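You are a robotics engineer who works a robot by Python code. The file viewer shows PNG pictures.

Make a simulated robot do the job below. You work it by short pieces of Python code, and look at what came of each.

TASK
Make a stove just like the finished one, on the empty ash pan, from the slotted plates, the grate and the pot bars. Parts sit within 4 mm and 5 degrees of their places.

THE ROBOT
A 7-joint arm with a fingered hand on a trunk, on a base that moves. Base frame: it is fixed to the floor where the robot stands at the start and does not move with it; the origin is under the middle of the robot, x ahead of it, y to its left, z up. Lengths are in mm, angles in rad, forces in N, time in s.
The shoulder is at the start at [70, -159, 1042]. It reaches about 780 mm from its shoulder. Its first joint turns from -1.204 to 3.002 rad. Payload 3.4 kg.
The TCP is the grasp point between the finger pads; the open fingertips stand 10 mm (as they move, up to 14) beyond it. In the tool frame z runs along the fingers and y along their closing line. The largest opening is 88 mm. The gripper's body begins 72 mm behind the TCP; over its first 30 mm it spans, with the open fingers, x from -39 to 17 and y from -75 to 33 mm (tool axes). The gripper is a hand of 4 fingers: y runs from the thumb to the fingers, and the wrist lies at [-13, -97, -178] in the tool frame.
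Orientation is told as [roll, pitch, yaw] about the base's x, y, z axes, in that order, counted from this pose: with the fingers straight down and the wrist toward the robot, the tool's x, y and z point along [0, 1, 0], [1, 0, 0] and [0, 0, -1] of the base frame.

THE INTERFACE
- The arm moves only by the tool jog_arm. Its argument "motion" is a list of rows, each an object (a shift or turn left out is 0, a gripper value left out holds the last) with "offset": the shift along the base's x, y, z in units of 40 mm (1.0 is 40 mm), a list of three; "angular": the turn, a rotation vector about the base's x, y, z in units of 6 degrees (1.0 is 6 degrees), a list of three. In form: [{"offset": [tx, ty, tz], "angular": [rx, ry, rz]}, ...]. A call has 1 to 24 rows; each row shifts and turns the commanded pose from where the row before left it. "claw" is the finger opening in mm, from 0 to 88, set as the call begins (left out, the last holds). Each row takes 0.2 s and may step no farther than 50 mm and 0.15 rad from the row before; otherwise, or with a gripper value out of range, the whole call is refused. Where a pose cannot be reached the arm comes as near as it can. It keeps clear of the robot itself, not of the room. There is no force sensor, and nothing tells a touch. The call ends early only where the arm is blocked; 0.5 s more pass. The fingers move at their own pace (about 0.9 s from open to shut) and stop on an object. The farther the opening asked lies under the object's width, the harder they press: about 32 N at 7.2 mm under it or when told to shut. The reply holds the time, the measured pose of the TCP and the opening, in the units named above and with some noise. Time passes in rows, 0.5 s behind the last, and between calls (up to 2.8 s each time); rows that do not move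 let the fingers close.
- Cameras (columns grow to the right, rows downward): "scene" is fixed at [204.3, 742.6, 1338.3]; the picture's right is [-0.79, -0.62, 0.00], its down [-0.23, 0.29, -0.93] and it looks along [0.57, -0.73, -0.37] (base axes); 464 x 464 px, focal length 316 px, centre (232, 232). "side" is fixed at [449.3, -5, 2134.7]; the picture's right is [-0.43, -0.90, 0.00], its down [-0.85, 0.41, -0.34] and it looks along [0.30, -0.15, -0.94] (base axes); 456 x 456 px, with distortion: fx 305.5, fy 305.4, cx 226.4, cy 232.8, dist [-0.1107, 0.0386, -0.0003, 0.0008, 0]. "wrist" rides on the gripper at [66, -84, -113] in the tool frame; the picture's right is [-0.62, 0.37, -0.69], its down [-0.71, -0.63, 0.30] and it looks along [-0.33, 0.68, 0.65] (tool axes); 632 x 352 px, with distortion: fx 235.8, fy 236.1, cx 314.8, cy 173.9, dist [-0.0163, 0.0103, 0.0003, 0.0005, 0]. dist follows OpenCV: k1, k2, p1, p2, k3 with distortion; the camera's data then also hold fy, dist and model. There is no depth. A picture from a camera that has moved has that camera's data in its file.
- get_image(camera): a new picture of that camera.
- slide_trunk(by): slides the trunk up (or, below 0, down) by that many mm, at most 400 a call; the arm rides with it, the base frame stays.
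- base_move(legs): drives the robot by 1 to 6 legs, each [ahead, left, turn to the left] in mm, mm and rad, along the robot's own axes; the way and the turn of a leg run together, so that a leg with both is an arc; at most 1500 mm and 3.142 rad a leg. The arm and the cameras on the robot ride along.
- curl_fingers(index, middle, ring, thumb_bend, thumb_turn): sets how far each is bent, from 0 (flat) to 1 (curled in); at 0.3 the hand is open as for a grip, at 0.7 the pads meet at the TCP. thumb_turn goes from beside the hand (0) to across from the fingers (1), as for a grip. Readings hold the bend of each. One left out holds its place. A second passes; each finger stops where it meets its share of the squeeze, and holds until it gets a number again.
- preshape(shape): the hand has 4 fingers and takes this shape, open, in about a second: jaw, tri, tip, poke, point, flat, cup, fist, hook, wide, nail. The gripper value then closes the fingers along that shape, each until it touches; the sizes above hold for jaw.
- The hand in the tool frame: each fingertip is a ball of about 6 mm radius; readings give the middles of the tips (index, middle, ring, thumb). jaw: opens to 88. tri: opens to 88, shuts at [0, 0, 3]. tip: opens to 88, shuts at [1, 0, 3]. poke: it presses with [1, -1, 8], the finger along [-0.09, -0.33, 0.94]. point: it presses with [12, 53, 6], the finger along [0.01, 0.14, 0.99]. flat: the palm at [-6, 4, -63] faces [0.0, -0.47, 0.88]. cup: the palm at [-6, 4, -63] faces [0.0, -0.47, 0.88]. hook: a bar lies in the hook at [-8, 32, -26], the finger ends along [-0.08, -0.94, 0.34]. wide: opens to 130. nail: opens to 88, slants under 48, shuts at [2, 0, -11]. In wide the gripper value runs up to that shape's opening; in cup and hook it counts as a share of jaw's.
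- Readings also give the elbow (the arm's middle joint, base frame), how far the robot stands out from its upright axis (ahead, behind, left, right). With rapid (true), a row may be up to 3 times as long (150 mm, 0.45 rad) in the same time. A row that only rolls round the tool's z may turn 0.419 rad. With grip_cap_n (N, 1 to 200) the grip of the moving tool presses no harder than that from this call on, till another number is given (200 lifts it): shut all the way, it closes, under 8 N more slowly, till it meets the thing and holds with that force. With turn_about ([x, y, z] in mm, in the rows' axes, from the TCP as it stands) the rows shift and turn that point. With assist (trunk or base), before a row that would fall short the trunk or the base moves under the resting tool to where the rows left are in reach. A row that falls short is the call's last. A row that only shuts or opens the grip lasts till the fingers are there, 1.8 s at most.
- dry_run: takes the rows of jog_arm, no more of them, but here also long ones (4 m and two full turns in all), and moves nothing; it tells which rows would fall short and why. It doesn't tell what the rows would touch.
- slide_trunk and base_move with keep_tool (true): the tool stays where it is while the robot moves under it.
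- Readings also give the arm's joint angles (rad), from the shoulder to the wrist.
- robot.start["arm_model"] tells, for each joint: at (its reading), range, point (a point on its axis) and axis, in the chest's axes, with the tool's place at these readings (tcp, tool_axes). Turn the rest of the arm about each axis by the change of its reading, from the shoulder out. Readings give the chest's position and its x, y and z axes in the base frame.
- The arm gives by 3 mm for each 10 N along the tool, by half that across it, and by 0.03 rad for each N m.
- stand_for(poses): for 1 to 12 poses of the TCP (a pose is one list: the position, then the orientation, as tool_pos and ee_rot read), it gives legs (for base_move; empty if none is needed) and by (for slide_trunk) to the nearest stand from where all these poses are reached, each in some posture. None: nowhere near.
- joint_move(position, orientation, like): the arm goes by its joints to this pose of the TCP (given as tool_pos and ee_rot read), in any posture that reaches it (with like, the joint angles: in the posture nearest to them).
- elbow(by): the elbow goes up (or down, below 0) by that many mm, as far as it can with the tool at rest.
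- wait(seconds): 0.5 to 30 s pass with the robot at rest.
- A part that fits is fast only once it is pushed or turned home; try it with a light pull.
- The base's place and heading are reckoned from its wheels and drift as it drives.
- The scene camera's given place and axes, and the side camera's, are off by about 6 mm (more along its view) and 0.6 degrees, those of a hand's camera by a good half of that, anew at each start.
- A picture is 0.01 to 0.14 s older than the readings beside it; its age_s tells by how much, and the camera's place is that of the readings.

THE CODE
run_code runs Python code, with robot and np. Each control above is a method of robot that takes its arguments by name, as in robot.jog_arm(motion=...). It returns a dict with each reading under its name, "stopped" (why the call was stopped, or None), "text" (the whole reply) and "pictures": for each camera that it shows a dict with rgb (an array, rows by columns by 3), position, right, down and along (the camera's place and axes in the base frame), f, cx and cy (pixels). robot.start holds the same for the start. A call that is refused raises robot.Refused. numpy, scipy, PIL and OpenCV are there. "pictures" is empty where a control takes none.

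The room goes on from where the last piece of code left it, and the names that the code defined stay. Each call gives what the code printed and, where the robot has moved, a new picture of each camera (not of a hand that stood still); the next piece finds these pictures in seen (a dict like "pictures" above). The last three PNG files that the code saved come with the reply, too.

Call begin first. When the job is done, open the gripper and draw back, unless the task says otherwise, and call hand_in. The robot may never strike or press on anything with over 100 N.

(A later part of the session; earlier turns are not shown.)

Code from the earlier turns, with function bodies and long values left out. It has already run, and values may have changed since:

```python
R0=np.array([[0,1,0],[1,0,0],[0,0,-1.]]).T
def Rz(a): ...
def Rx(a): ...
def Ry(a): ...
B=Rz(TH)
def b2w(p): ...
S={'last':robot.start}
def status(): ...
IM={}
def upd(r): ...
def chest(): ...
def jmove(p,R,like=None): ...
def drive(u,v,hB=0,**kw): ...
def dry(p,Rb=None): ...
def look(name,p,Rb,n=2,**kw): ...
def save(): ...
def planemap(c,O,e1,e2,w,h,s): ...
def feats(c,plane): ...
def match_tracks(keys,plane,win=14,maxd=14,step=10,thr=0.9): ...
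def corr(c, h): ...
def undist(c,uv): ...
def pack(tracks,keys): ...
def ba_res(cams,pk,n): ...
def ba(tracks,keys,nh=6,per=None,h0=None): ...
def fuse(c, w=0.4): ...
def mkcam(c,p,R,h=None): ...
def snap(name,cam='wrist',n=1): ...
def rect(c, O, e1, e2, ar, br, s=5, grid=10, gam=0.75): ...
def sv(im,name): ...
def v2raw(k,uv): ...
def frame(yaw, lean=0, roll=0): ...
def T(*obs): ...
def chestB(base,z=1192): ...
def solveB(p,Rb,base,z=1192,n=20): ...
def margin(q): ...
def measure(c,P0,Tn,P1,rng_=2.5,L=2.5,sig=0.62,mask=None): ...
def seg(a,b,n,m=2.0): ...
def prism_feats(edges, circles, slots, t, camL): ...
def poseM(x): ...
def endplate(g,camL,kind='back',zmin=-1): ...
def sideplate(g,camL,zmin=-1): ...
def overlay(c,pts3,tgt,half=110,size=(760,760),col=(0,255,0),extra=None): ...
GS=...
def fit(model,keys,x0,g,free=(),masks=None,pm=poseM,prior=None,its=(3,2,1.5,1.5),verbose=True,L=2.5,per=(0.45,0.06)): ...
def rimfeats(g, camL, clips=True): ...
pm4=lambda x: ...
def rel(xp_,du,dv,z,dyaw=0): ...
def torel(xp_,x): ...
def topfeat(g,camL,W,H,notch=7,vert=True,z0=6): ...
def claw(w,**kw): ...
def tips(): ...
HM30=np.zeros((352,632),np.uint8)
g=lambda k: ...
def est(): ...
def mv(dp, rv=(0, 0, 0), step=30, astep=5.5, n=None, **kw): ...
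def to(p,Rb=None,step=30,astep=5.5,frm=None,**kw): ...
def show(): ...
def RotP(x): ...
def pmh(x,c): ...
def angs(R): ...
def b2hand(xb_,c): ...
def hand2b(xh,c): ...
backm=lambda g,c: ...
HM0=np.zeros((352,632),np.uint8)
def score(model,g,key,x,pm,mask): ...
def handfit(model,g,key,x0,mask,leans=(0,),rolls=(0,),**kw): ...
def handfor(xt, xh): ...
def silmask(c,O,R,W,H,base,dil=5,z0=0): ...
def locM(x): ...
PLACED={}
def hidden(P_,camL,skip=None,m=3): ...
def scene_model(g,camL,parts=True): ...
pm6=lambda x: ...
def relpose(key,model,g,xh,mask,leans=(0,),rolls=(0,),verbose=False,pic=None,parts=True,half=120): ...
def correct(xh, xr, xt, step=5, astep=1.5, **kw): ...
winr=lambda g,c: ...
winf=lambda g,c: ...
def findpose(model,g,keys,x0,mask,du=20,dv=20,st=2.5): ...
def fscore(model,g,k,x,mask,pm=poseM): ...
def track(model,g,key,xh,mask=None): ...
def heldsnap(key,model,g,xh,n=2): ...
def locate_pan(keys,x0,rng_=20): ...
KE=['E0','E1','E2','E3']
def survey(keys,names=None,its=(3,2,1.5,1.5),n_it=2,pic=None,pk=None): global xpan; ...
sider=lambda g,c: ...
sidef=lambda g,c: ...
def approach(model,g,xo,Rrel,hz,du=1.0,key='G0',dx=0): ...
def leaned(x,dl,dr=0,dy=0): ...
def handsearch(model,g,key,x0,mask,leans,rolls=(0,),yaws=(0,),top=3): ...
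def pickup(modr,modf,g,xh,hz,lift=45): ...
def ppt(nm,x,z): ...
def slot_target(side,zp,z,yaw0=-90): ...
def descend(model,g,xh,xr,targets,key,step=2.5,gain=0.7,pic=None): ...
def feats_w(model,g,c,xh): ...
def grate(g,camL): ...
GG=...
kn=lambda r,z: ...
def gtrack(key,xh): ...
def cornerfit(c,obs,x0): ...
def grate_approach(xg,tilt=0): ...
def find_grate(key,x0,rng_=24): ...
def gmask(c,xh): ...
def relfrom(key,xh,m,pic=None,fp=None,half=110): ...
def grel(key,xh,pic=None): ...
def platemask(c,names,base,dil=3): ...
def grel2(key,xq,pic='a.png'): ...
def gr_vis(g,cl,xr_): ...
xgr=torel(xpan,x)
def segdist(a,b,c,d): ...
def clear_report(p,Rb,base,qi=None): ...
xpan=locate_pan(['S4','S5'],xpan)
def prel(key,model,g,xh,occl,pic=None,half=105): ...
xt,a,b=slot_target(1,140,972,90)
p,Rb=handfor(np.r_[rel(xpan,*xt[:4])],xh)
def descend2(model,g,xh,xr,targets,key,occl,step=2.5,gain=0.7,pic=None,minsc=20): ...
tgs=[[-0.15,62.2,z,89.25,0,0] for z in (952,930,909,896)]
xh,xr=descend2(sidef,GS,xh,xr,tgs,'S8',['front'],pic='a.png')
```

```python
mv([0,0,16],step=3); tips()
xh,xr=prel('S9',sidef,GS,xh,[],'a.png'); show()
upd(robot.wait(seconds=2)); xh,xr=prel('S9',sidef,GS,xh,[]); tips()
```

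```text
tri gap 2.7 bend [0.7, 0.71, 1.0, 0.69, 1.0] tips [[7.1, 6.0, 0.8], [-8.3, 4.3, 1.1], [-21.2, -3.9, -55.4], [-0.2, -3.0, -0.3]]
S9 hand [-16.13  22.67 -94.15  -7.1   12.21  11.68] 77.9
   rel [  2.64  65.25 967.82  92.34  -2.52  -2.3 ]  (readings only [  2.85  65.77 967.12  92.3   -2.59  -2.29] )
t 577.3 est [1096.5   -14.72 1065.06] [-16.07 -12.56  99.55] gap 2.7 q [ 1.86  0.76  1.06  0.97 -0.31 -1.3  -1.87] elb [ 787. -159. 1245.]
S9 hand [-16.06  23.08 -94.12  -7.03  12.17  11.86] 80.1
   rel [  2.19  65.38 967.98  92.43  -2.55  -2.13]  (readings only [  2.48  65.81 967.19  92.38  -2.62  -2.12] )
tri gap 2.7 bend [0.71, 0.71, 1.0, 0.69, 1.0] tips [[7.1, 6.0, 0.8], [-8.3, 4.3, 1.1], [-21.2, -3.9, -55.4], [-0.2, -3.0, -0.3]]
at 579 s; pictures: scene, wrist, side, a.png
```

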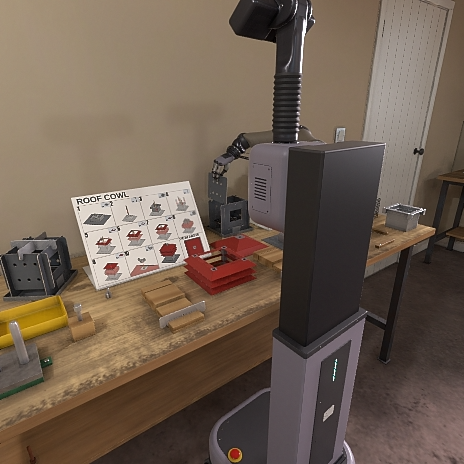

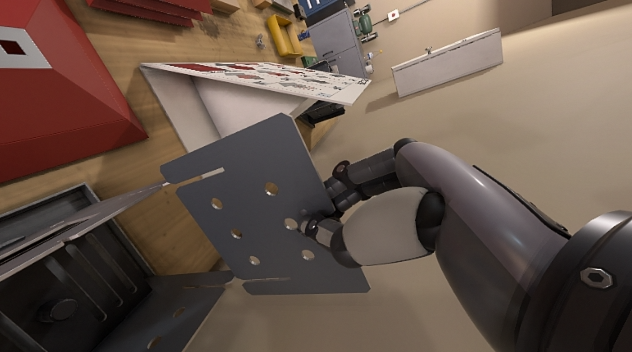

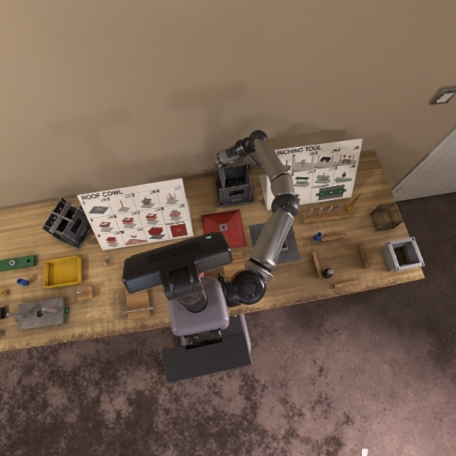

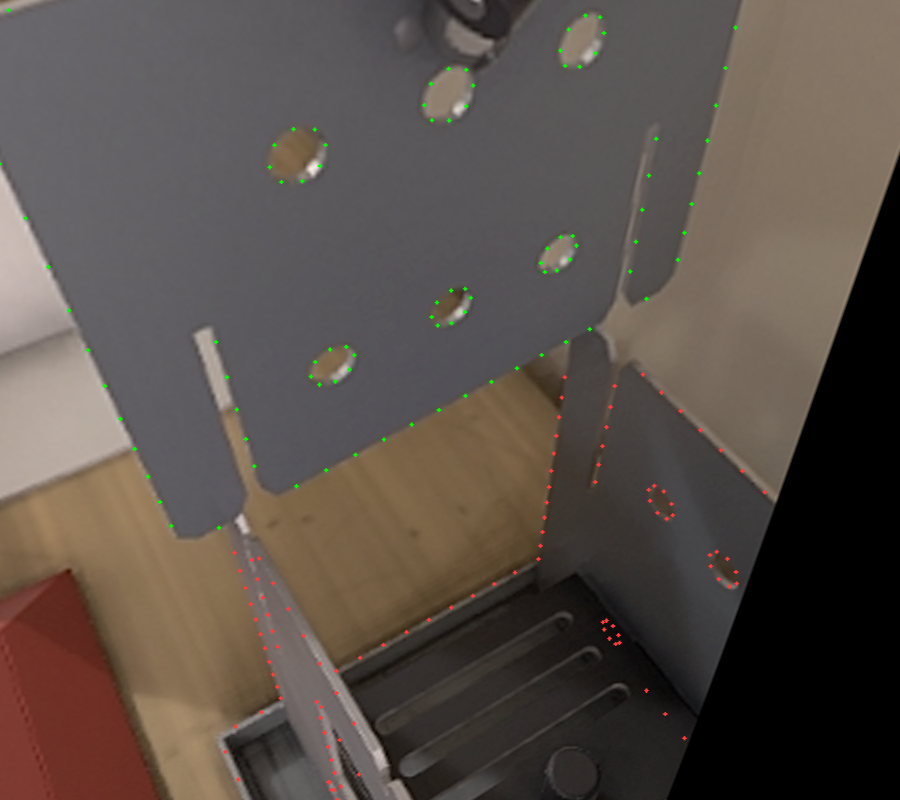

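```python
correct(xh,xr,[-0.15,62.2,968,89.25,0,0],astep=1)
xh,xr=prel('S9',sidef,GS,xh,[])
if np.abs(xr-[-0.15,62.2,968,89.25,0,0])[[0,1,3,4,5]].max()<2:
    tgs=[[-0.15,62.2,z,89.25,0,0] for z in (960,948,928,909,896)]
    xh,xr=descend2(sidef,GS,xh,xr,tgs,'S8',['front'],pic='a.png',step=3)
```

```text
move [1.1  1.24 0.22] [-2.47  2.21 -3.13]
S9 hand [-16.04  22.67 -94.22  -7.01  12.1   11.64] 84.0
   rel [ -0.19  62.82 967.91  89.4   -0.22  -0.07]  (readings only [ -0.17  63.38 966.82  89.35  -0.3   -0.03] )
  move [ 0.11 -0.18 -7.91] [-0.15  0.06 -0.1 ]
S8 hand [-16.42  25.26 -93.45  -5.81  12.4   13.37] 84.1
   rel [ -2.3   61.33 959.9   90.5    0.24   1.38]  (readings only [ -1.98  61.49 958.85  90.47   0.22   1.4 ] )
  move [ -0.16   0.29 -11.86] [ 0.12 -0.98 -0.87]
S8 hand [-16.38  25.49 -93.39  -5.78  12.41  13.54] 80.4
   rel [ -1.07  61.49 948.59  89.55   0.45   0.52]  (readings only [ -1.23  62.21 947.14  89.54   0.36   0.56] )
  move [  0.02  -0.04 -20.59] [ 0.29 -0.38 -0.21]
S8 hand [-16.54  25.58 -93.32  -5.75  12.51  13.6 ] 79.8
   rel [ -0.25  62.19 928.03  89.56   0.07   0.34]  (readings only [  0.27  63.58 927.31  89.56  -0.05   0.35] )
  move [ -0.35  -0.07 -19.03] [ 0.04 -0.24 -0.22]
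S8 hand [-16.51  25.88 -93.29  -5.7   12.55  13.81] 75.6
   rel [ -0.19  61.77 909.06  89.01   0.41   0.18]  (readings only [  0.2   62.91 908.78  89.01   0.27   0.19] )
  move [ -0.2   -0.17 -13.07] [ 0.28 -0.14  0.17]
S8 hand [-16.89  26.13 -93.14  -6.03  12.94  13.91] 69.2
   rel [ -0.63  61.49 896.76  88.69   0.27   0.03]  (readings only [ -1.21  62.82 895.47  88.69   0.15   0.1 ] )
at 588 s; pictures: scene, wrist, side, a.png
```

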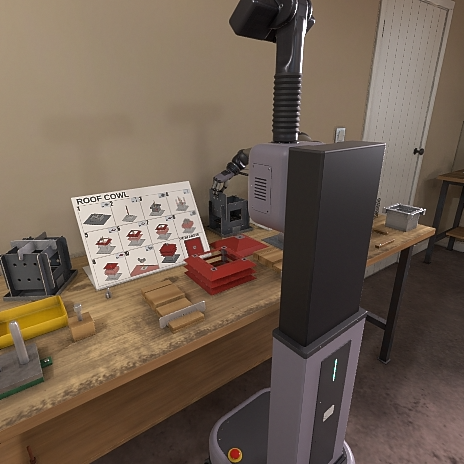

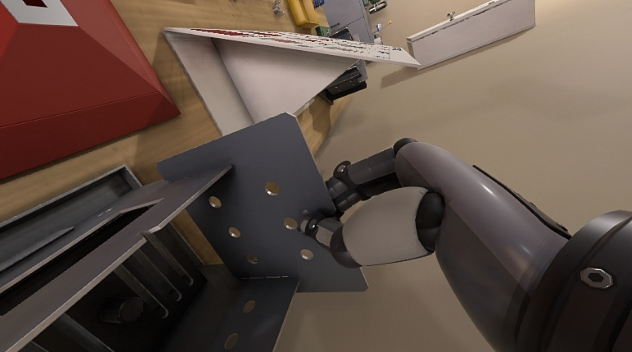

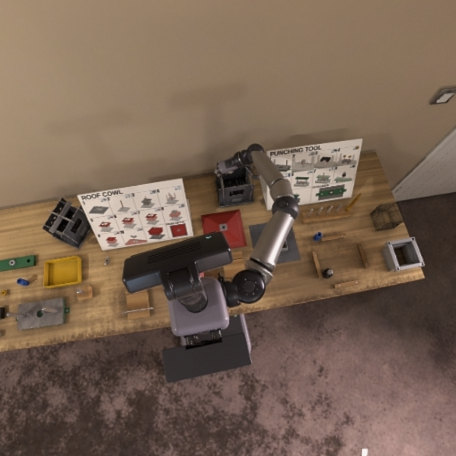

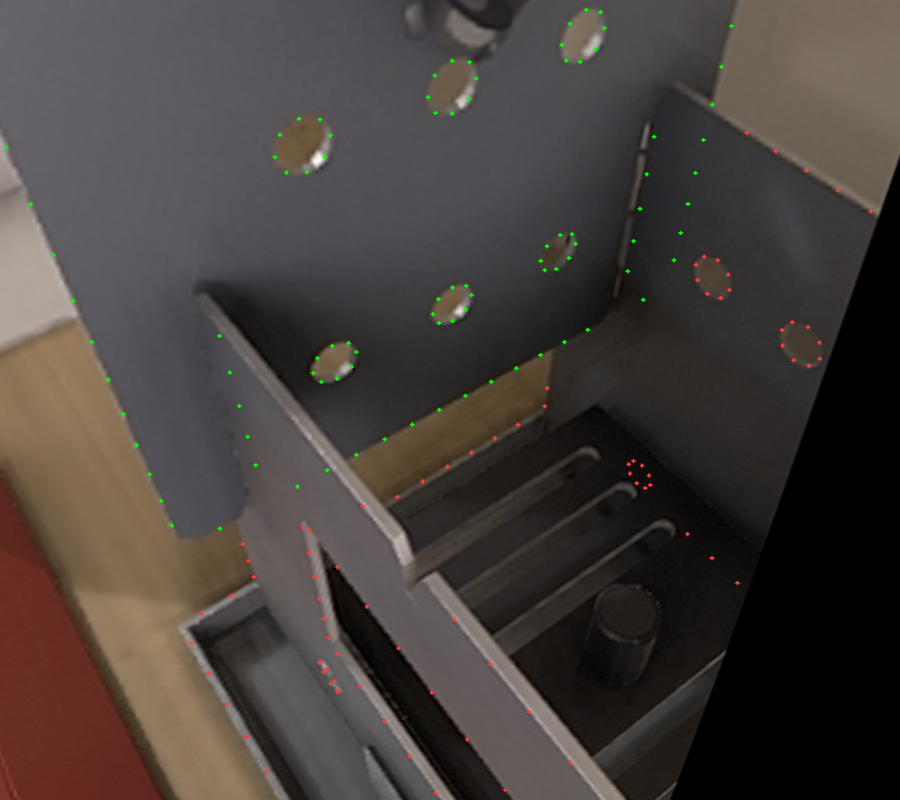

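```python
tgs=[[-0.3,62.2,z,89.15,0,0] for z in (878,860,848)]
xh,xr=descend2(sidef,GS,xh,xr,tgs,'S10',['front'],pic='a.png',step=2.5); show()
```

```text
move [  0.2    0.17 -18.77] [ 0.19 -0.04  0.33]
S10 hand [-16.76  25.78 -93.29  -6.62  12.96  13.53] 65.3
   rel [ -0.39  62.34 876.45  88.62   0.08   0.15]  (readings only [ -0.67  62.36 876.24  88.62   0.07   0.14] )
  move [ -0.11  -0.19 -16.45] [ 0.05 -0.11  0.37]
S10 hand [-17.35  25.58 -93.43  -6.58  13.42  13.41] 53.6
   rel [ -0.2   62.79 860.94  88.91   0.09  -0.28]  (readings only [ -0.75  62.65 859.78  88.95   0.11  -0.25] )
  move [  0.25  -0.54 -12.95] [0.07 0.19 0.17]
S10 hand [-17.15  25.45 -93.54  -6.74  13.33  13.3 ] 46.7
   rel [  0.16  62.63 847.63  88.82   0.15  -0.13]  (readings only [  0.21  62.86 847.11  88.92   0.17  -0.05] )
t 593.4 est [1097.48  -13.41  945.54] [-15.08 -11.12  95.91] gap 3.3 q [ 1.64  0.74  1.03  0.96 -0.28 -1.11 -2.01] elb [ 794. -155. 1198.]
at 593 s; pictures: scene, wrist, side, a.png
```

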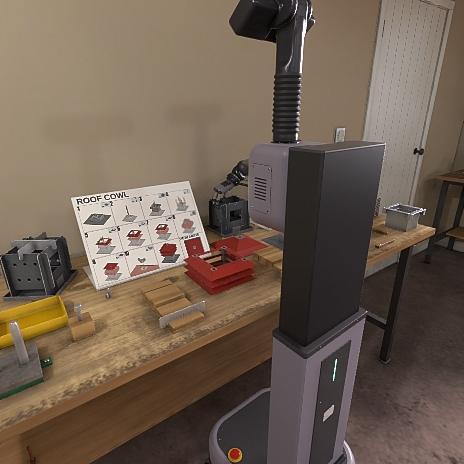

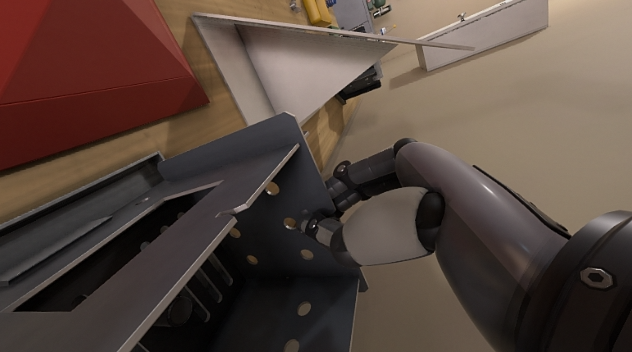

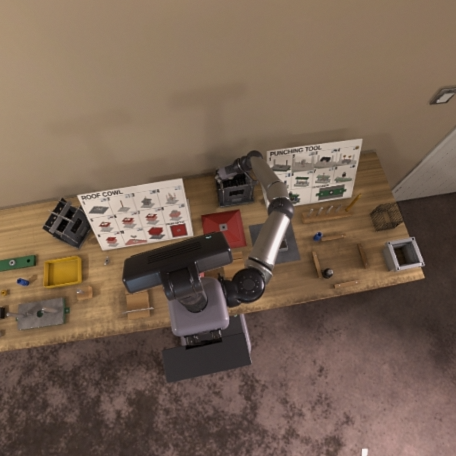

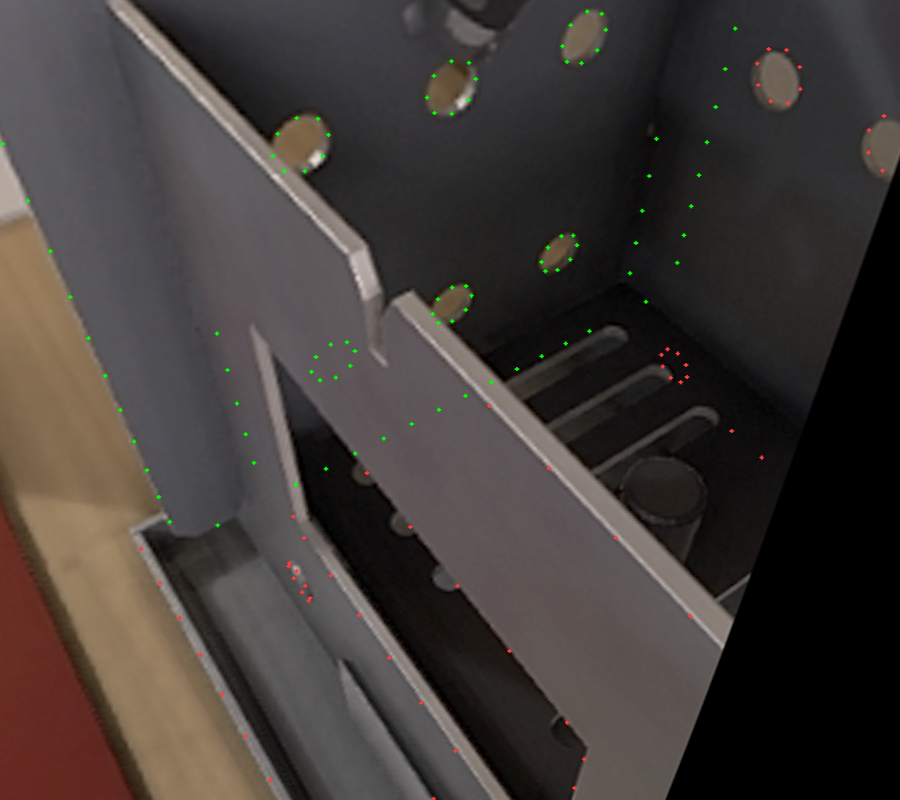

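```python
mv([0,0,-2.3],step=1); xh,xr=prel('S11',sidef,GS,xh,['front'])
claw(28); tips()
mv([0,0,55],step=10); snap('E0',n=2)
to([1075,-30,1050],Rz(70)@R0,step=15,astep=4)
look('E3',[1090,-90,1040],Rz(25)@R0)
look('E2',[1075,-65,1035],Rz(-30)@R0)
look('E1',[1050,-60,1020],Rz(-70)@Rx(5)@R0)
PLACED['sideL']=(sidef,GS,np.array([0,62.5,845.5,89,0,0]))
survey(KE,pic='a.png',pk=['E1','E3'],n_it=2); save()
x,_=fit(lambda g,c:gr_vis(g,c,xgr),[k+'c' for k in KE],rel(xpan,*xgr[:4]),GG,masks=HM30,per=None,prior=[3,3,3,3,2,2]); xgr=torel(xpan,x); print('grate',xgr)
```

```text
S11 hand [-16.97  25.2  -93.49  -6.82  13.18  13.19] 40.7
   rel [  0.11  63.69 845.73  88.84   0.01  -0.17]  (readings only [ -1.05  63.54 844.64  88.9    0.03  -0.06] )
tri gap 27.7 bend [0.58, 0.58, 0.96, 0.57, 1.0] tips [[7.4, 19.0, 2.8], [-7.3, 19.9, 2.8], [-21.4, -6.9, -45.7], [0.1, -20.1, 1.8]]
t 602.5 tcp [1026.7 -372.  1040.2] bench [1088.47  -87.9  1040.2 ] rpyB [ 0.34  0.06 25.5 ] gap 27.6 
 q [ 2.37  0.79  0.38  1.48 -0.64 -0.53 -0.44] elbowB [ 732.54 -173.86 1325.8 ] base [535.7, 35.8, -0.271] chest z 1193.7
t 605.6 tcp [1020.6 -348.1 1035.4] bench [1076.28  -66.45 1035.4 ] rpyB [ -0.17   0.06 -30.08] gap 27.6 
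 q [ 2.48 -0.13 -0.24  1.73 -0.21 -0.2   0.67] elbowB [ 767.1    41.28 1397.6 ] base [535.7, 35.8, -0.271] chest z 1195.3
t 609.1 tcp [ 996.1 -334.7 1018.2] bench [1049.11  -59.99 1018.2 ] rpyB [  4.76  -0.06 -70.13] gap 27.6 
 q [ 2.46 -0.14 -0.09  1.72 -0.8  -0.61  1.93] elbowB [ 768.95   49.66 1388.  ] base [535.7, 35.8, -0.271] chest z 1194.1
pose [1093.51  -73.75   -2.71] +- [0.23 0.24 0.03] {}
   {'E0': (117, 0.1), 'E1': (200, 0.1), 'E2': (182, 0.11), 'E3': (188, 0.11)}
back [ 50.09  -0.76 822.37  -0.03  -0.33  -0.12]
front [-50.14   1.11 821.57   0.39  -0.11   0.01]
sideR [ -0.17 -62.08 844.51 -91.07   0.22  -0.11]
sideL [ -0.42  62.61 845.88  89.15   0.    -0.03]
pan [1093.32  -73.6    -2.79]
pose [1095.32  -73.06  862.41  -92.98    0.16   -0.24] +- [0.18 0.05 0.12 0.17 0.23 0.38] {}
   {'E0c': (13, 0.09), 'E1c': (29, 0.12), 'E2c': (27, 0.1), 'E3c': (17, 0.2)}
grate [  1.98   0.63 862.41 -90.19   0.16  -0.24]
at 609 s; pictures: scene, wrist, side, a.png
```

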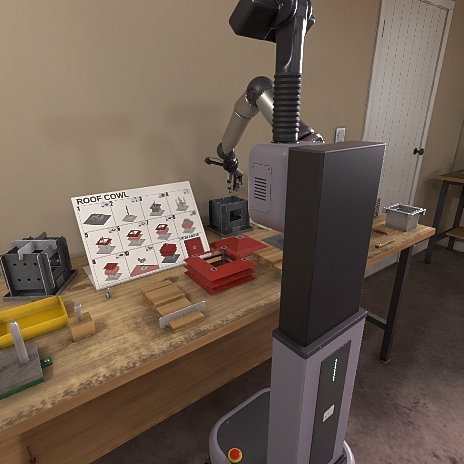

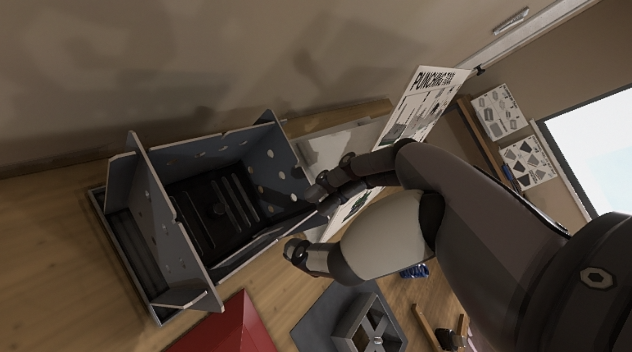

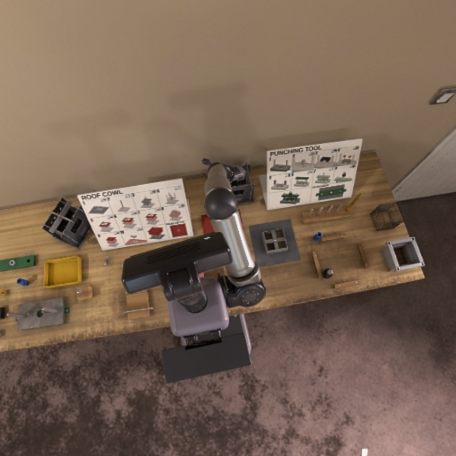

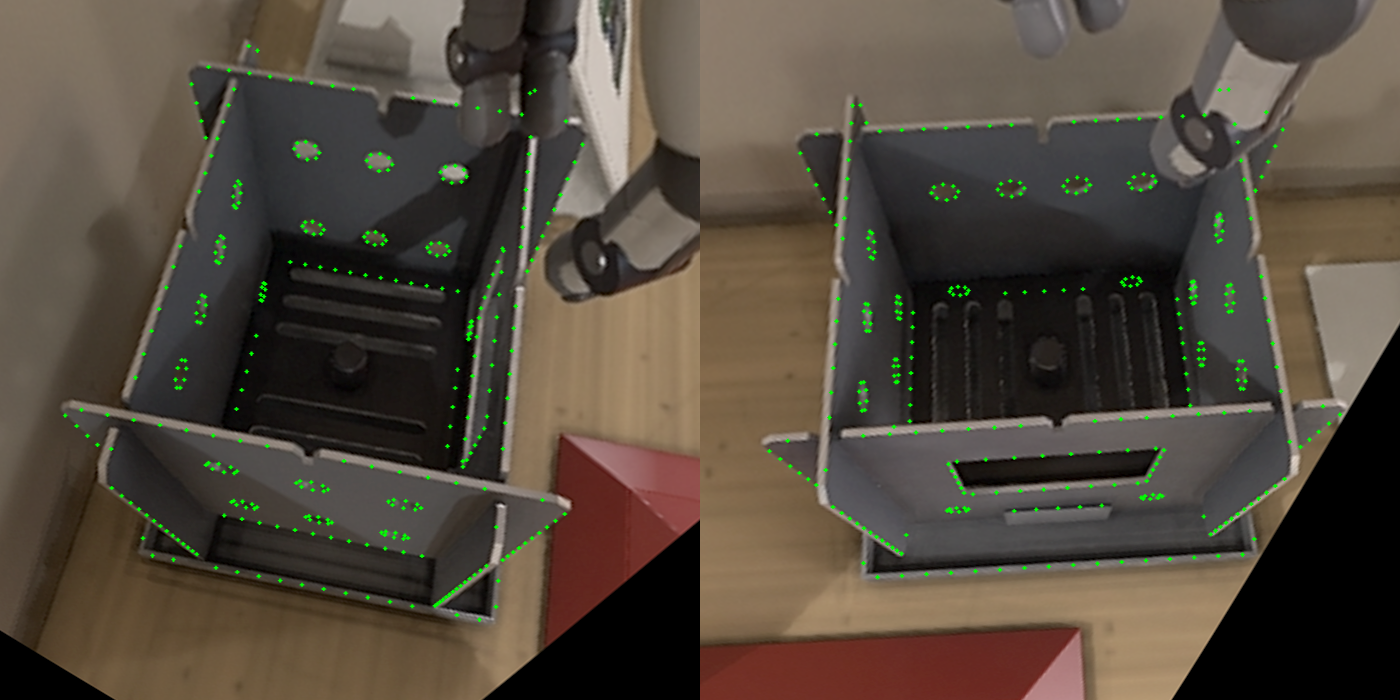

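```python
to([1040,-60,1100],Rz(-35)@R0,step=25); to([1040,-60,1170],Rz(0)@R0,step=25); claw(32)
r=drive(130,200); show()
p,R=est()
r=jmove(b2w([660,-20,1180]),B@R0,like=[2.7,0.85,0.5,1.85,-1.35,-0.85,0.75]); show()
look('C0',[600,-15,1010],Rz(15)@R0)
look('C1',[612,30,920],Rz(-3)@Ry(-4)@R0)
def bar(g,camL,inrack=False):
    W,H,xs=g['W']/2,g['H'],g['xs'];ch=g['ch']
    E=[((W,ch),(W,H-ch),4),((-W,H-ch),(-W,ch),4),((W,H-ch),(W-ch,H),1),((-W+ch,H),(-W,H-ch),1),((W-ch,0),(W,ch),1),((-W,ch),(-W+ch,0),1),
       ((xs+5,0),(W-ch,0),1),((-W+ch,0),(-xs-5,0),1)]
    if g['up']: E+=[((W-ch,H),(-W+ch,H),18)]
    else: E+=[((W-ch,H),(6,H),10),((-6,H),(-W+ch,H),10)]
    if not inrack: E+=[((-xs+6,0),(-6,0),7),((6,0),(xs-6,0),7)]
    sl=[(0,3,(10 if inrack else 7),13,2)] if g['up'] else [(0,3,H-13,H-7,2)]
    if not inrack: sl+=[(s*xs,3,5.5,6.5,1) for s in(-1,1)]
    return prism_feats(E,[],sl,2,camL)
barr=lambda g,c:bar(g,c,True)
GLo=dict(W=156,H=32,xs=62,ch=4,up=False);GUp=dict(W=132,H=32,xs=50,ch=4,up=True)
x=findpose(barr,GLo,['C0','C1'],[613,23,827,-2.7,0,0],HM30,du=20,dv=24,st=2)
xc1,GLo=fit(barr,['C0','C1'],x,GLo,free=['W','H'],masks=HM30,its=(4,2.5,1.5,1.5),prior=[5,5,1,2,5,.3])
sv(np.hstack([overlay(S['cam'][k],S['feat'][k][0],b2w([xc1[0],xc1[1],845]),95,size=(700,500)) for k in ['C0','C1']]),'a.png')
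```

```text
t 616.4 est [ 665.64  -36.79 1170.2 ] [ 0.06  0.14 -0.01] gap 31.4 q [ 2.86  0.63  0.24  1.75 -0.98 -0.7   0.47] elb [ 291. -120. 1409.]
t 617.6 est [ 660.01  -20.43 1180.77] [0.11 0.   0.07] gap 31.4 q [ 2.79  0.79  0.49  1.78 -1.23 -0.89  0.64] elb [ 293. -148. 1379.]
t 620.8 tcp [ 574.9 -173.6 1009.1] bench [ 600.33  -15.75 1009.1 ] rpyB [-0.11 -0.11 14.9 ] gap 31.4 
 q [ 2.7   1.02  0.21  2.15 -1.79 -0.53  0.79] elbowB [ 288.71 -195.45 1319.3 ] base [180.0, 161.2, -0.272] chest z 1193.6
t 622.6 tcp [ 598.3 -131.4  921. ] bench [611.77  31.13 921.  ] rpyB [ 0.11 -3.95 -2.86] gap 31.4 
 q [ 2.1   0.91  0.57  2.17 -2.54 -0.85  1.77] elbowB [ 372.16 -172.3  1267.3 ] base [180.0, 161.2, -0.272] chest z 1193.6
[[56.0, 2.0, -4.0], [55.7, 0.0, -2.0], [55.5, 0.0, -4.0]]
pose [613.1   20.33 827.12  -3.15  -0.74  -0.19] +- [0.54 0.43 0.89 0.11 0.78 0.21] {'W': 156.08, 'H': 32.04}
   {'C0': (34, 0.02), 'C1': (29, 0.03)}
at 623 s; pictures: scene, wrist, side, a.png
```

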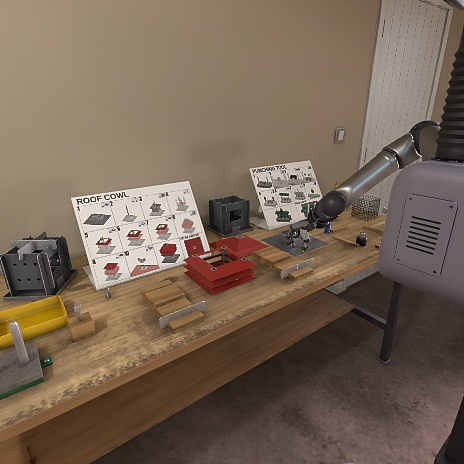

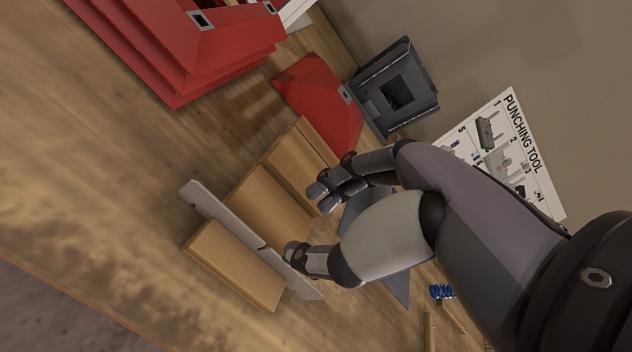

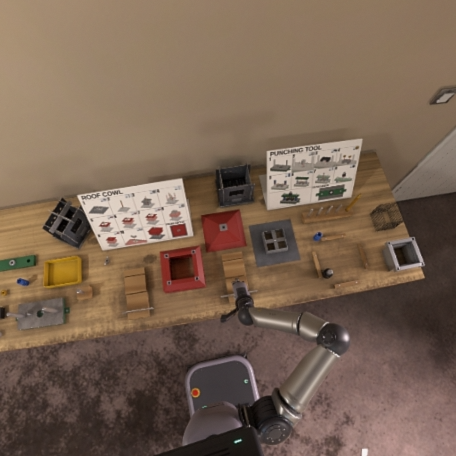

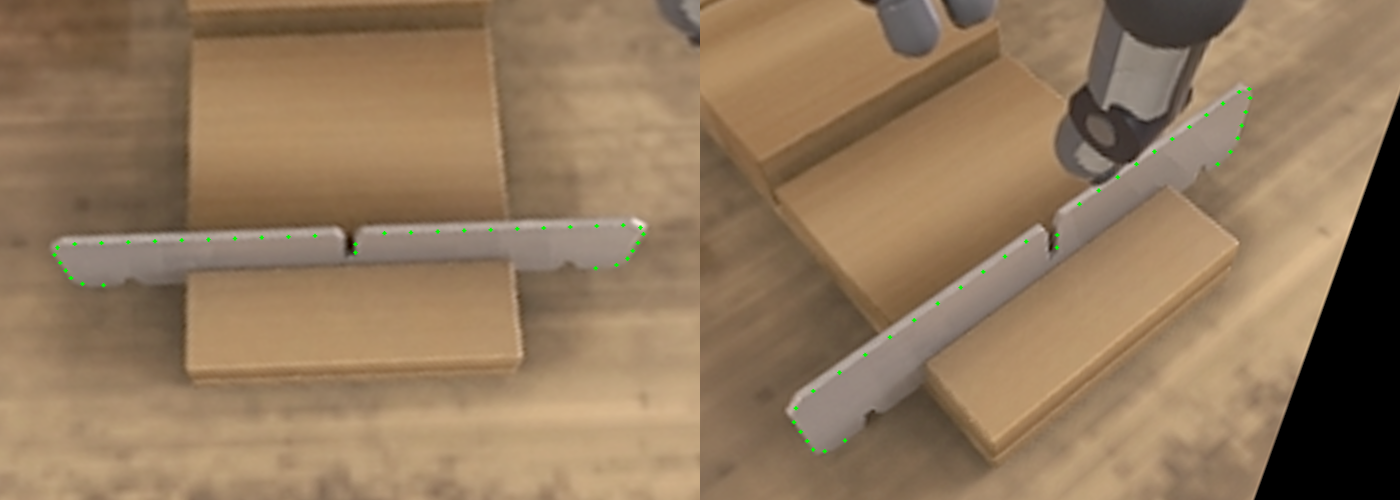

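```python
GLo.update(W=156,H=32)
claw(26)
def bar_pick(g,xo,dx,Rrel,cap=10):
    Rg=Rz(xo[3])@Rrel@R0
    pc=np.array(xo[:3])+RotP(xo)@[0,dx,21.5]; pg=pc-Rg@[0,0,2.5]
    for dz in [28,0]:
        to(pg+[0,0,dz],Rg,step=12 if dz else 5); c=snap('C2',n=2)
        xh=fit(barr,['C2'],b2hand(xo,c),g,masks=HM30,pm=pmh,per=None,prior=[2,2,1,.5,.5,.2],its=(2.5,1.5),verbose=False)[0]
        s_=score(barr,g,'C2',xh,pmh,HM30); pin=xh[:3]+RotP(xh)@[0,dx,21.5]; print(dz,round(s_,1),hand2b(xh,c),'pinch in hand',pin)
        assert s_>14
    mv([np.clip(pin[0]-.5,-1.5,1.5),0,0])
    claw(10,grip_cap_n=cap); claw(0); tips(); c=snap('C3',n=2)
    xh=fit(barr,['C3'],xh,g,masks=HM0,pm=pmh,per=None,prior=[2,2,1,2,3,1],its=(3,2,1.5))[0]
    mv([0,0,14],step=3); mv([0,0,20],step=7); c=snap('C4',n=2); tips()
    xh=handsearch(bar,g,'C4',xh,HM0,np.arange(-6,20.1,2),np.arange(-4,4.1,1),np.arange(-10,10.1,1.5),top=5); S['ref']=score(bar,g,'C4',xh,pmh,HM0)
    xh=fit(bar,['C4'],xh,g,masks=HM0,pm=pmh,per=None,its=(1.5,))[0]
    print(S['ref'],hand2b(xh,c),xh[:3]+RotP(xh)@[0,dx,21.5])
    sv(overlay(c,feats_w(bar,g,c,xh),c['tp']+b2w([0,-dx,-10]),100,size=(900,640)),'a.png')
    return xh
xh=bar_pick(GLo,xc1,-15,Ry(-4))
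```

```text
28 21.4 [613.63  19.88 827.35  -3.25  -0.54  -0.12] pinch in hand [ -1.7    1.08 -29.75]
0 18.9 [613.18  19.43 827.13  -3.08  -0.51  -0.14] pinch in hand [ 0.68 -1.92 -2.59]
tri gap 0.1 bend [0.71, 0.7, 0.97, 0.7, 1.0] tips [[7.2, 5.0, 2.0], [-6.9, 4.8, 2.9], [-21.2, -6.4, -49.8], [-0.1, -5.8, 1.5]]
pose [ -0.96  13.75 -22.57  -0.28   3.16  -0.24] +- [0.26 0.11 0.43 0.29 0.39 0.37] {}
   {'C3': (25, 0.07)}
tri gap 0.2 bend [0.7, 0.7, 1.0, 0.7, 1.0] tips [[6.8, 4.8, 3.1], [-8.4, 4.3, 2.3], [-20.9, -4.2, -55.3], [-0.1, -5.8, 1.5]]
pose [ -1.08  12.27 -22.81  -1.4    3.69  -2.31] +- [0.23 0.12 0.4  0.36 0.27 0.45] {}
   {'C4': (35, 0.1)}
32.00213205881691 [612.42  18.21 861.66  -4.79  -0.29  -2.2 ] [ 0.   -1.88 -0.77]
at 632 s; pictures: scene, wrist, side, a.png
```

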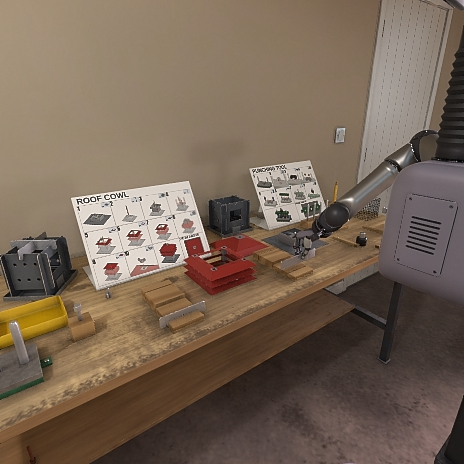

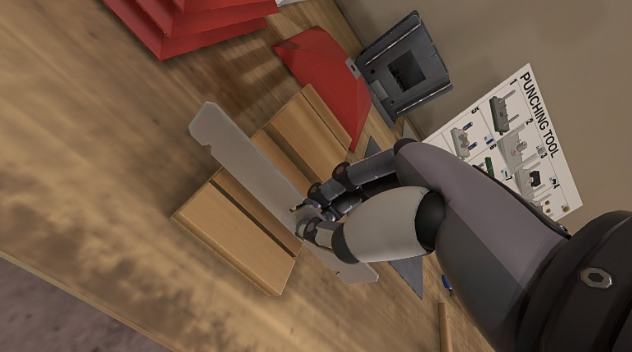

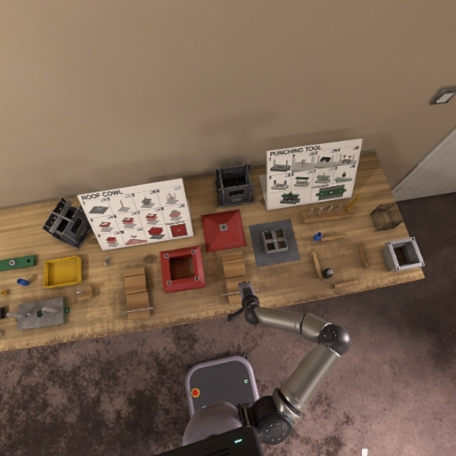

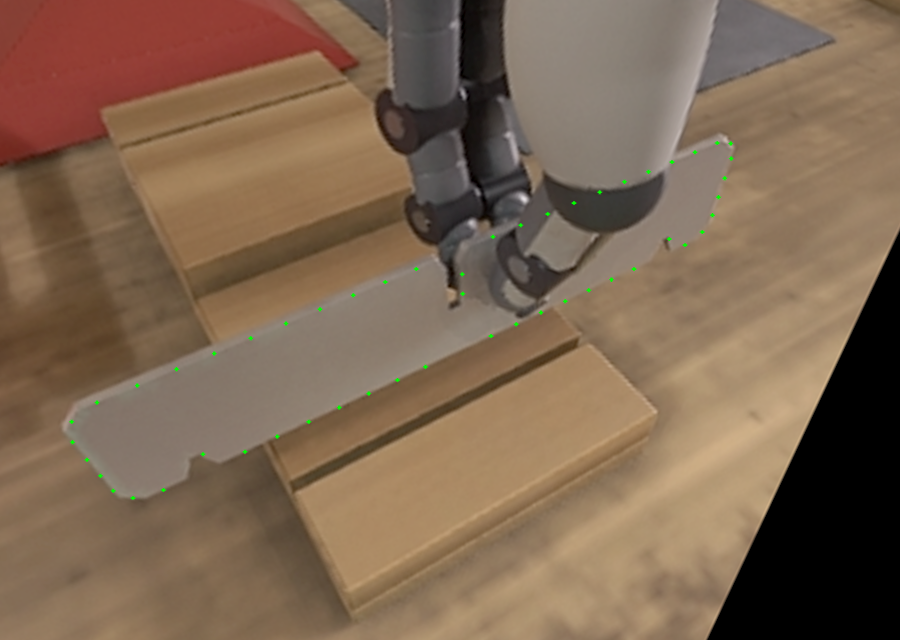

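```python
import inspect
print(xh,xpan)
show()
```

```text
[ -1.08  12.27 -22.81  -1.4    3.69  -2.31] [1093.32  -73.6    -2.79]
t 632.2 est [611.18   5.98 884.49] [ 0.01 -3.98 -3.4 ] gap 0.2 q [ 2.    0.96  0.56  2.11 -2.67 -0.8   1.8 ] elb [ 367. -180. 1245.]
at 632 s; pictures: none, as the robot has not moved
```

```python
print(GLo,GUp)
mv([0,0,60],step=15); mv([0,0,130],step=25); show()
xh=heldsnap('L0',bar,GLo,xh)
c=IM['L0']; sv(overlay(c,feats_w(bar,GLo,c,xh),c['tp']+b2w([0,15,-10]),100,size=(900,640)),'a.png')
```

```text
{'W': 156, 'H': 32, 'xs': 62, 'ch': 4, 'up': False} {'W': 132, 'H': 32, 'xs': 50, 'ch': 4, 'up': True}
t 635.2 est [ 608.98    6.08 1075.78] [ 0.01 -3.95 -3.38] gap 0.2 q [ 2.69  1.    0.49  2.21 -1.89 -0.89  1.25] elb [ 290. -188. 1328.]
L0 hand [ -0.86  12.24 -23.24  -2.11   4.    -3.47] score 33.1
at 635 s; pictures: scene, wrist, side, a.png
```

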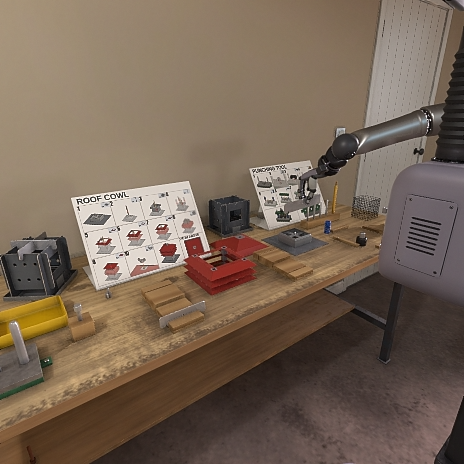

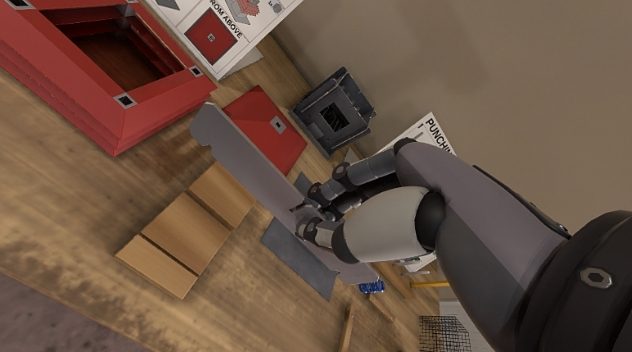

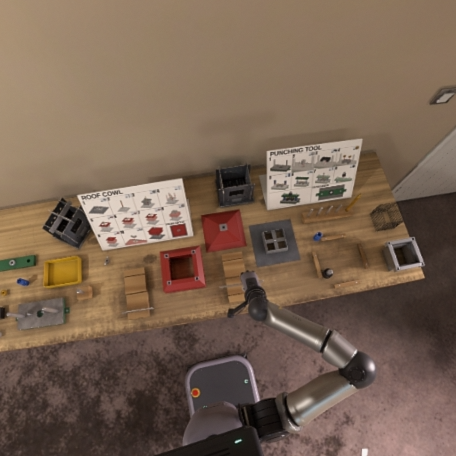

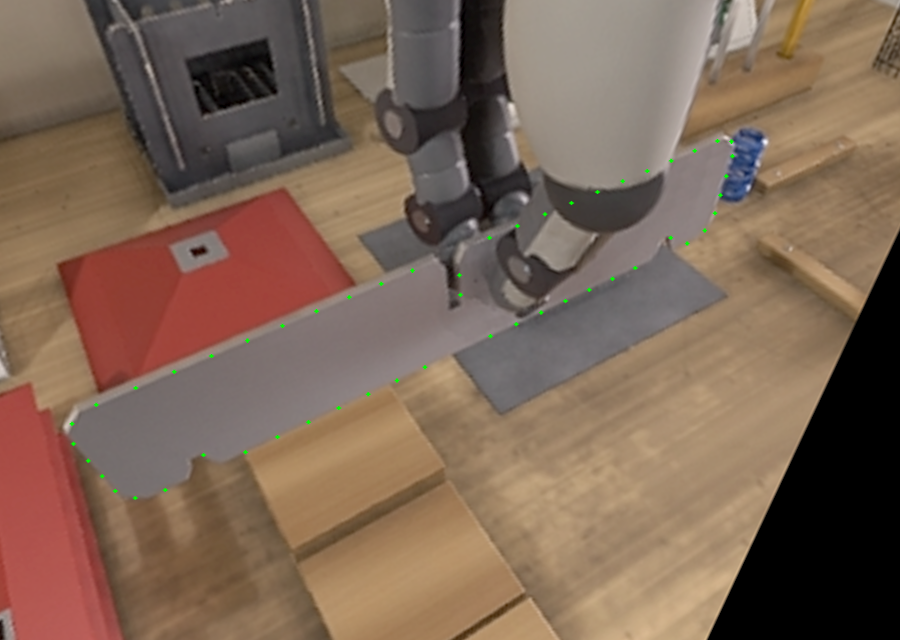

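```python
r=drive(470,175); print(r.get('stopped')); status()
xh=heldsnap('L1',bar,GLo,xh)
print(dry([1093,-85,1010],Rz(-2.8)@R0))
print(dry([1093,-85,968],Rz(-2.8)@R0))
```

```text
None
t 637.5 tcp [ 903.2 -271.6 1076.9] bench [ 942.86  -23.64 1076.9 ] rpyB [ 0.11 -4.07 -3.49] gap 0.1 
 q [ 2.69  1.    0.49  2.21 -1.89 -0.9   1.25] elbowB [ 626.07 -215.95 1326.  ] base [495.2, 41.2, -0.275] chest z 1192.5
L1 hand [ -2.17  11.9  -24.27   1.12   6.68  -4.02] score 29.5
every row is in reach
fingertips at the last pose, as now bent (base frame): [[1040.0, -366.0, 1006.0], [1036.0, -377.0, 1005.0], [1024.0, -389.0, 1064.0], [1029.0, -369.0, 1007.0]]
every row is in reach
fingertips at the last pose, as now bent (base frame): [[1040.0, -366.0, 964.0], [1037.0, -377.0, 963.0], [1024.0, -389.0, 1022.0], [1029.0, -370.0, 965.0]]
at 637 s; pictures: scene, wrist, side
```

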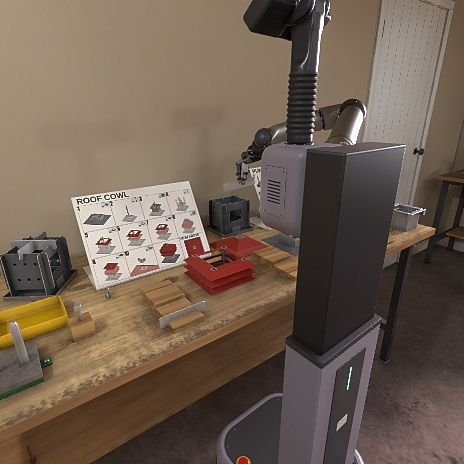

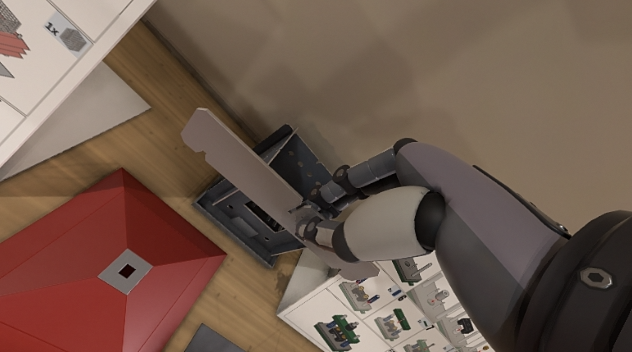

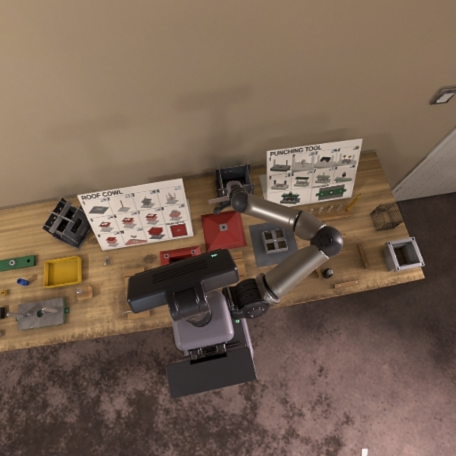

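```python
to([1030,-80,1050],Rz(-2.8)@R0,step=20); xh=heldsnap('L2',bar,GLo,xh)
to([1075,-85,1030],Rz(-2.8)@R0,step=15); xh=heldsnap('L3',bar,GLo,xh)
xpan=locate_pan(['L2','L3'],xpan)
xh,xr=prel('L4',bar,GLo,xh,[],pic='a.png',half=120)
print(ppt('sideL',0,116),ppt('sideR',0,116),ppt('front',0,140),ppt('back',0,140))
```

```text
L2 hand [ -2.5   12.02 -23.42  -0.68   5.42  -5.44] score 27.0
L3 hand [ -2.04  10.59 -24.06  -0.99   5.63  -5.97] score 31.7
[[320.2, 0.0, -4.0], [318.2, -2.0, -4.0], [298.0, -2.0, -2.0]]
pose [1092.28  -76.85   -2.85] +- [0.34 0.35 0.05] {}
   {'L2': (143, 0.1), 'L3': (149, 0.12)}
L4 hand [ -2.08  10.58 -24.01  -0.91   5.57  -5.83] 31.9
   rel [ -19.01    1.7  1006.49   -0.86    5.43   -5.86]  (readings only [ -19.03    1.78 1006.59   -0.84    5.47   -5.83] )
[ -0.48  62.62 961.88] [  0.06 -62.54 960.51] [-50.4    1.09 961.57] [ 49.29  -0.48 962.37]
at 641 s; pictures: scene, wrist, side, a.png
```

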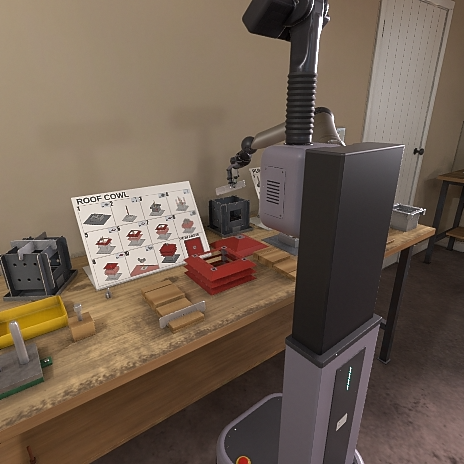

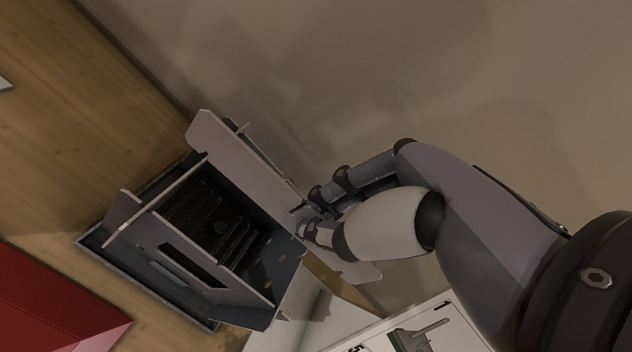

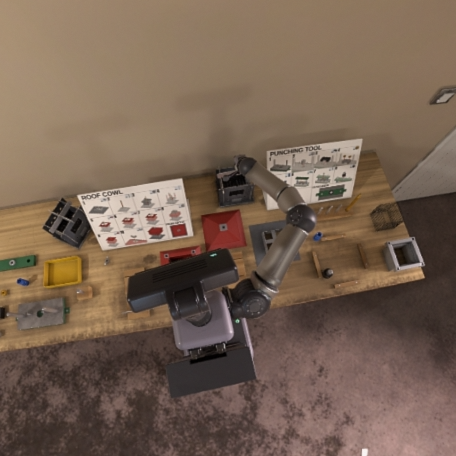

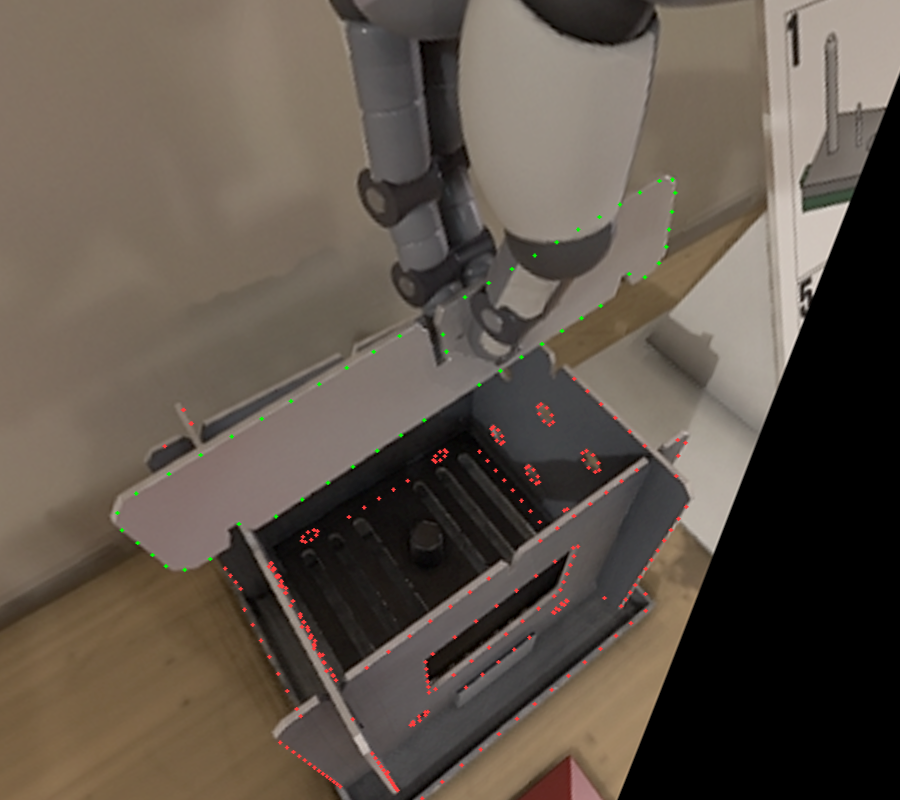

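```python
a=ppt('sideL',0,116);b=ppt('sideR',0,116);m=(a+b)/2
TL=lambda z:np.array([m[0],m[1],z,0.25,0,0])
correct(xh,xr,TL(988),step=8,astep=2.5)
xh,xr=prel('L5',bar,GLo,xh,[],half=120)
correct(xh,xr,TL(972),step=5)
xh,xr=prel('L6',bar,GLo,xh,[],pic='a.png',half=100); show()
```

```text
move [ 16.51  -4.87 -19.59] [ 5.55 -5.74  0.83]
L5 hand [ -1.95  10.57 -24.3   -1.05   5.63  -6.34] 36.1
   rel [ -0.06  -0.15 987.91   0.32   0.35  -0.56]  (readings only [  0.42  -0.25 987.6    0.27   0.35  -0.5 ] )
  move [ -0.31  -0.02 -16.04] [ 0.55 -0.37 -0.08]
L6 hand [ -1.95  10.57 -24.31  -1.25   6.14  -6.65] 38.3
   rel [ -0.65   0.32 972.03   0.18   0.65  -0.47]  (readings only [ -0.19   1.15 971.85   0.13   0.64  -0.39] )
t 643.9 est [1091.36  -88.79  994.96] [ 6.18 -5.59 -2.15] gap 0.1 q [ 2.14  0.83  0.59  1.49 -1.57 -0.41  0.78] elb [ 713. -185. 1279.]
at 644 s; pictures: scene, wrist, side, a.png
```

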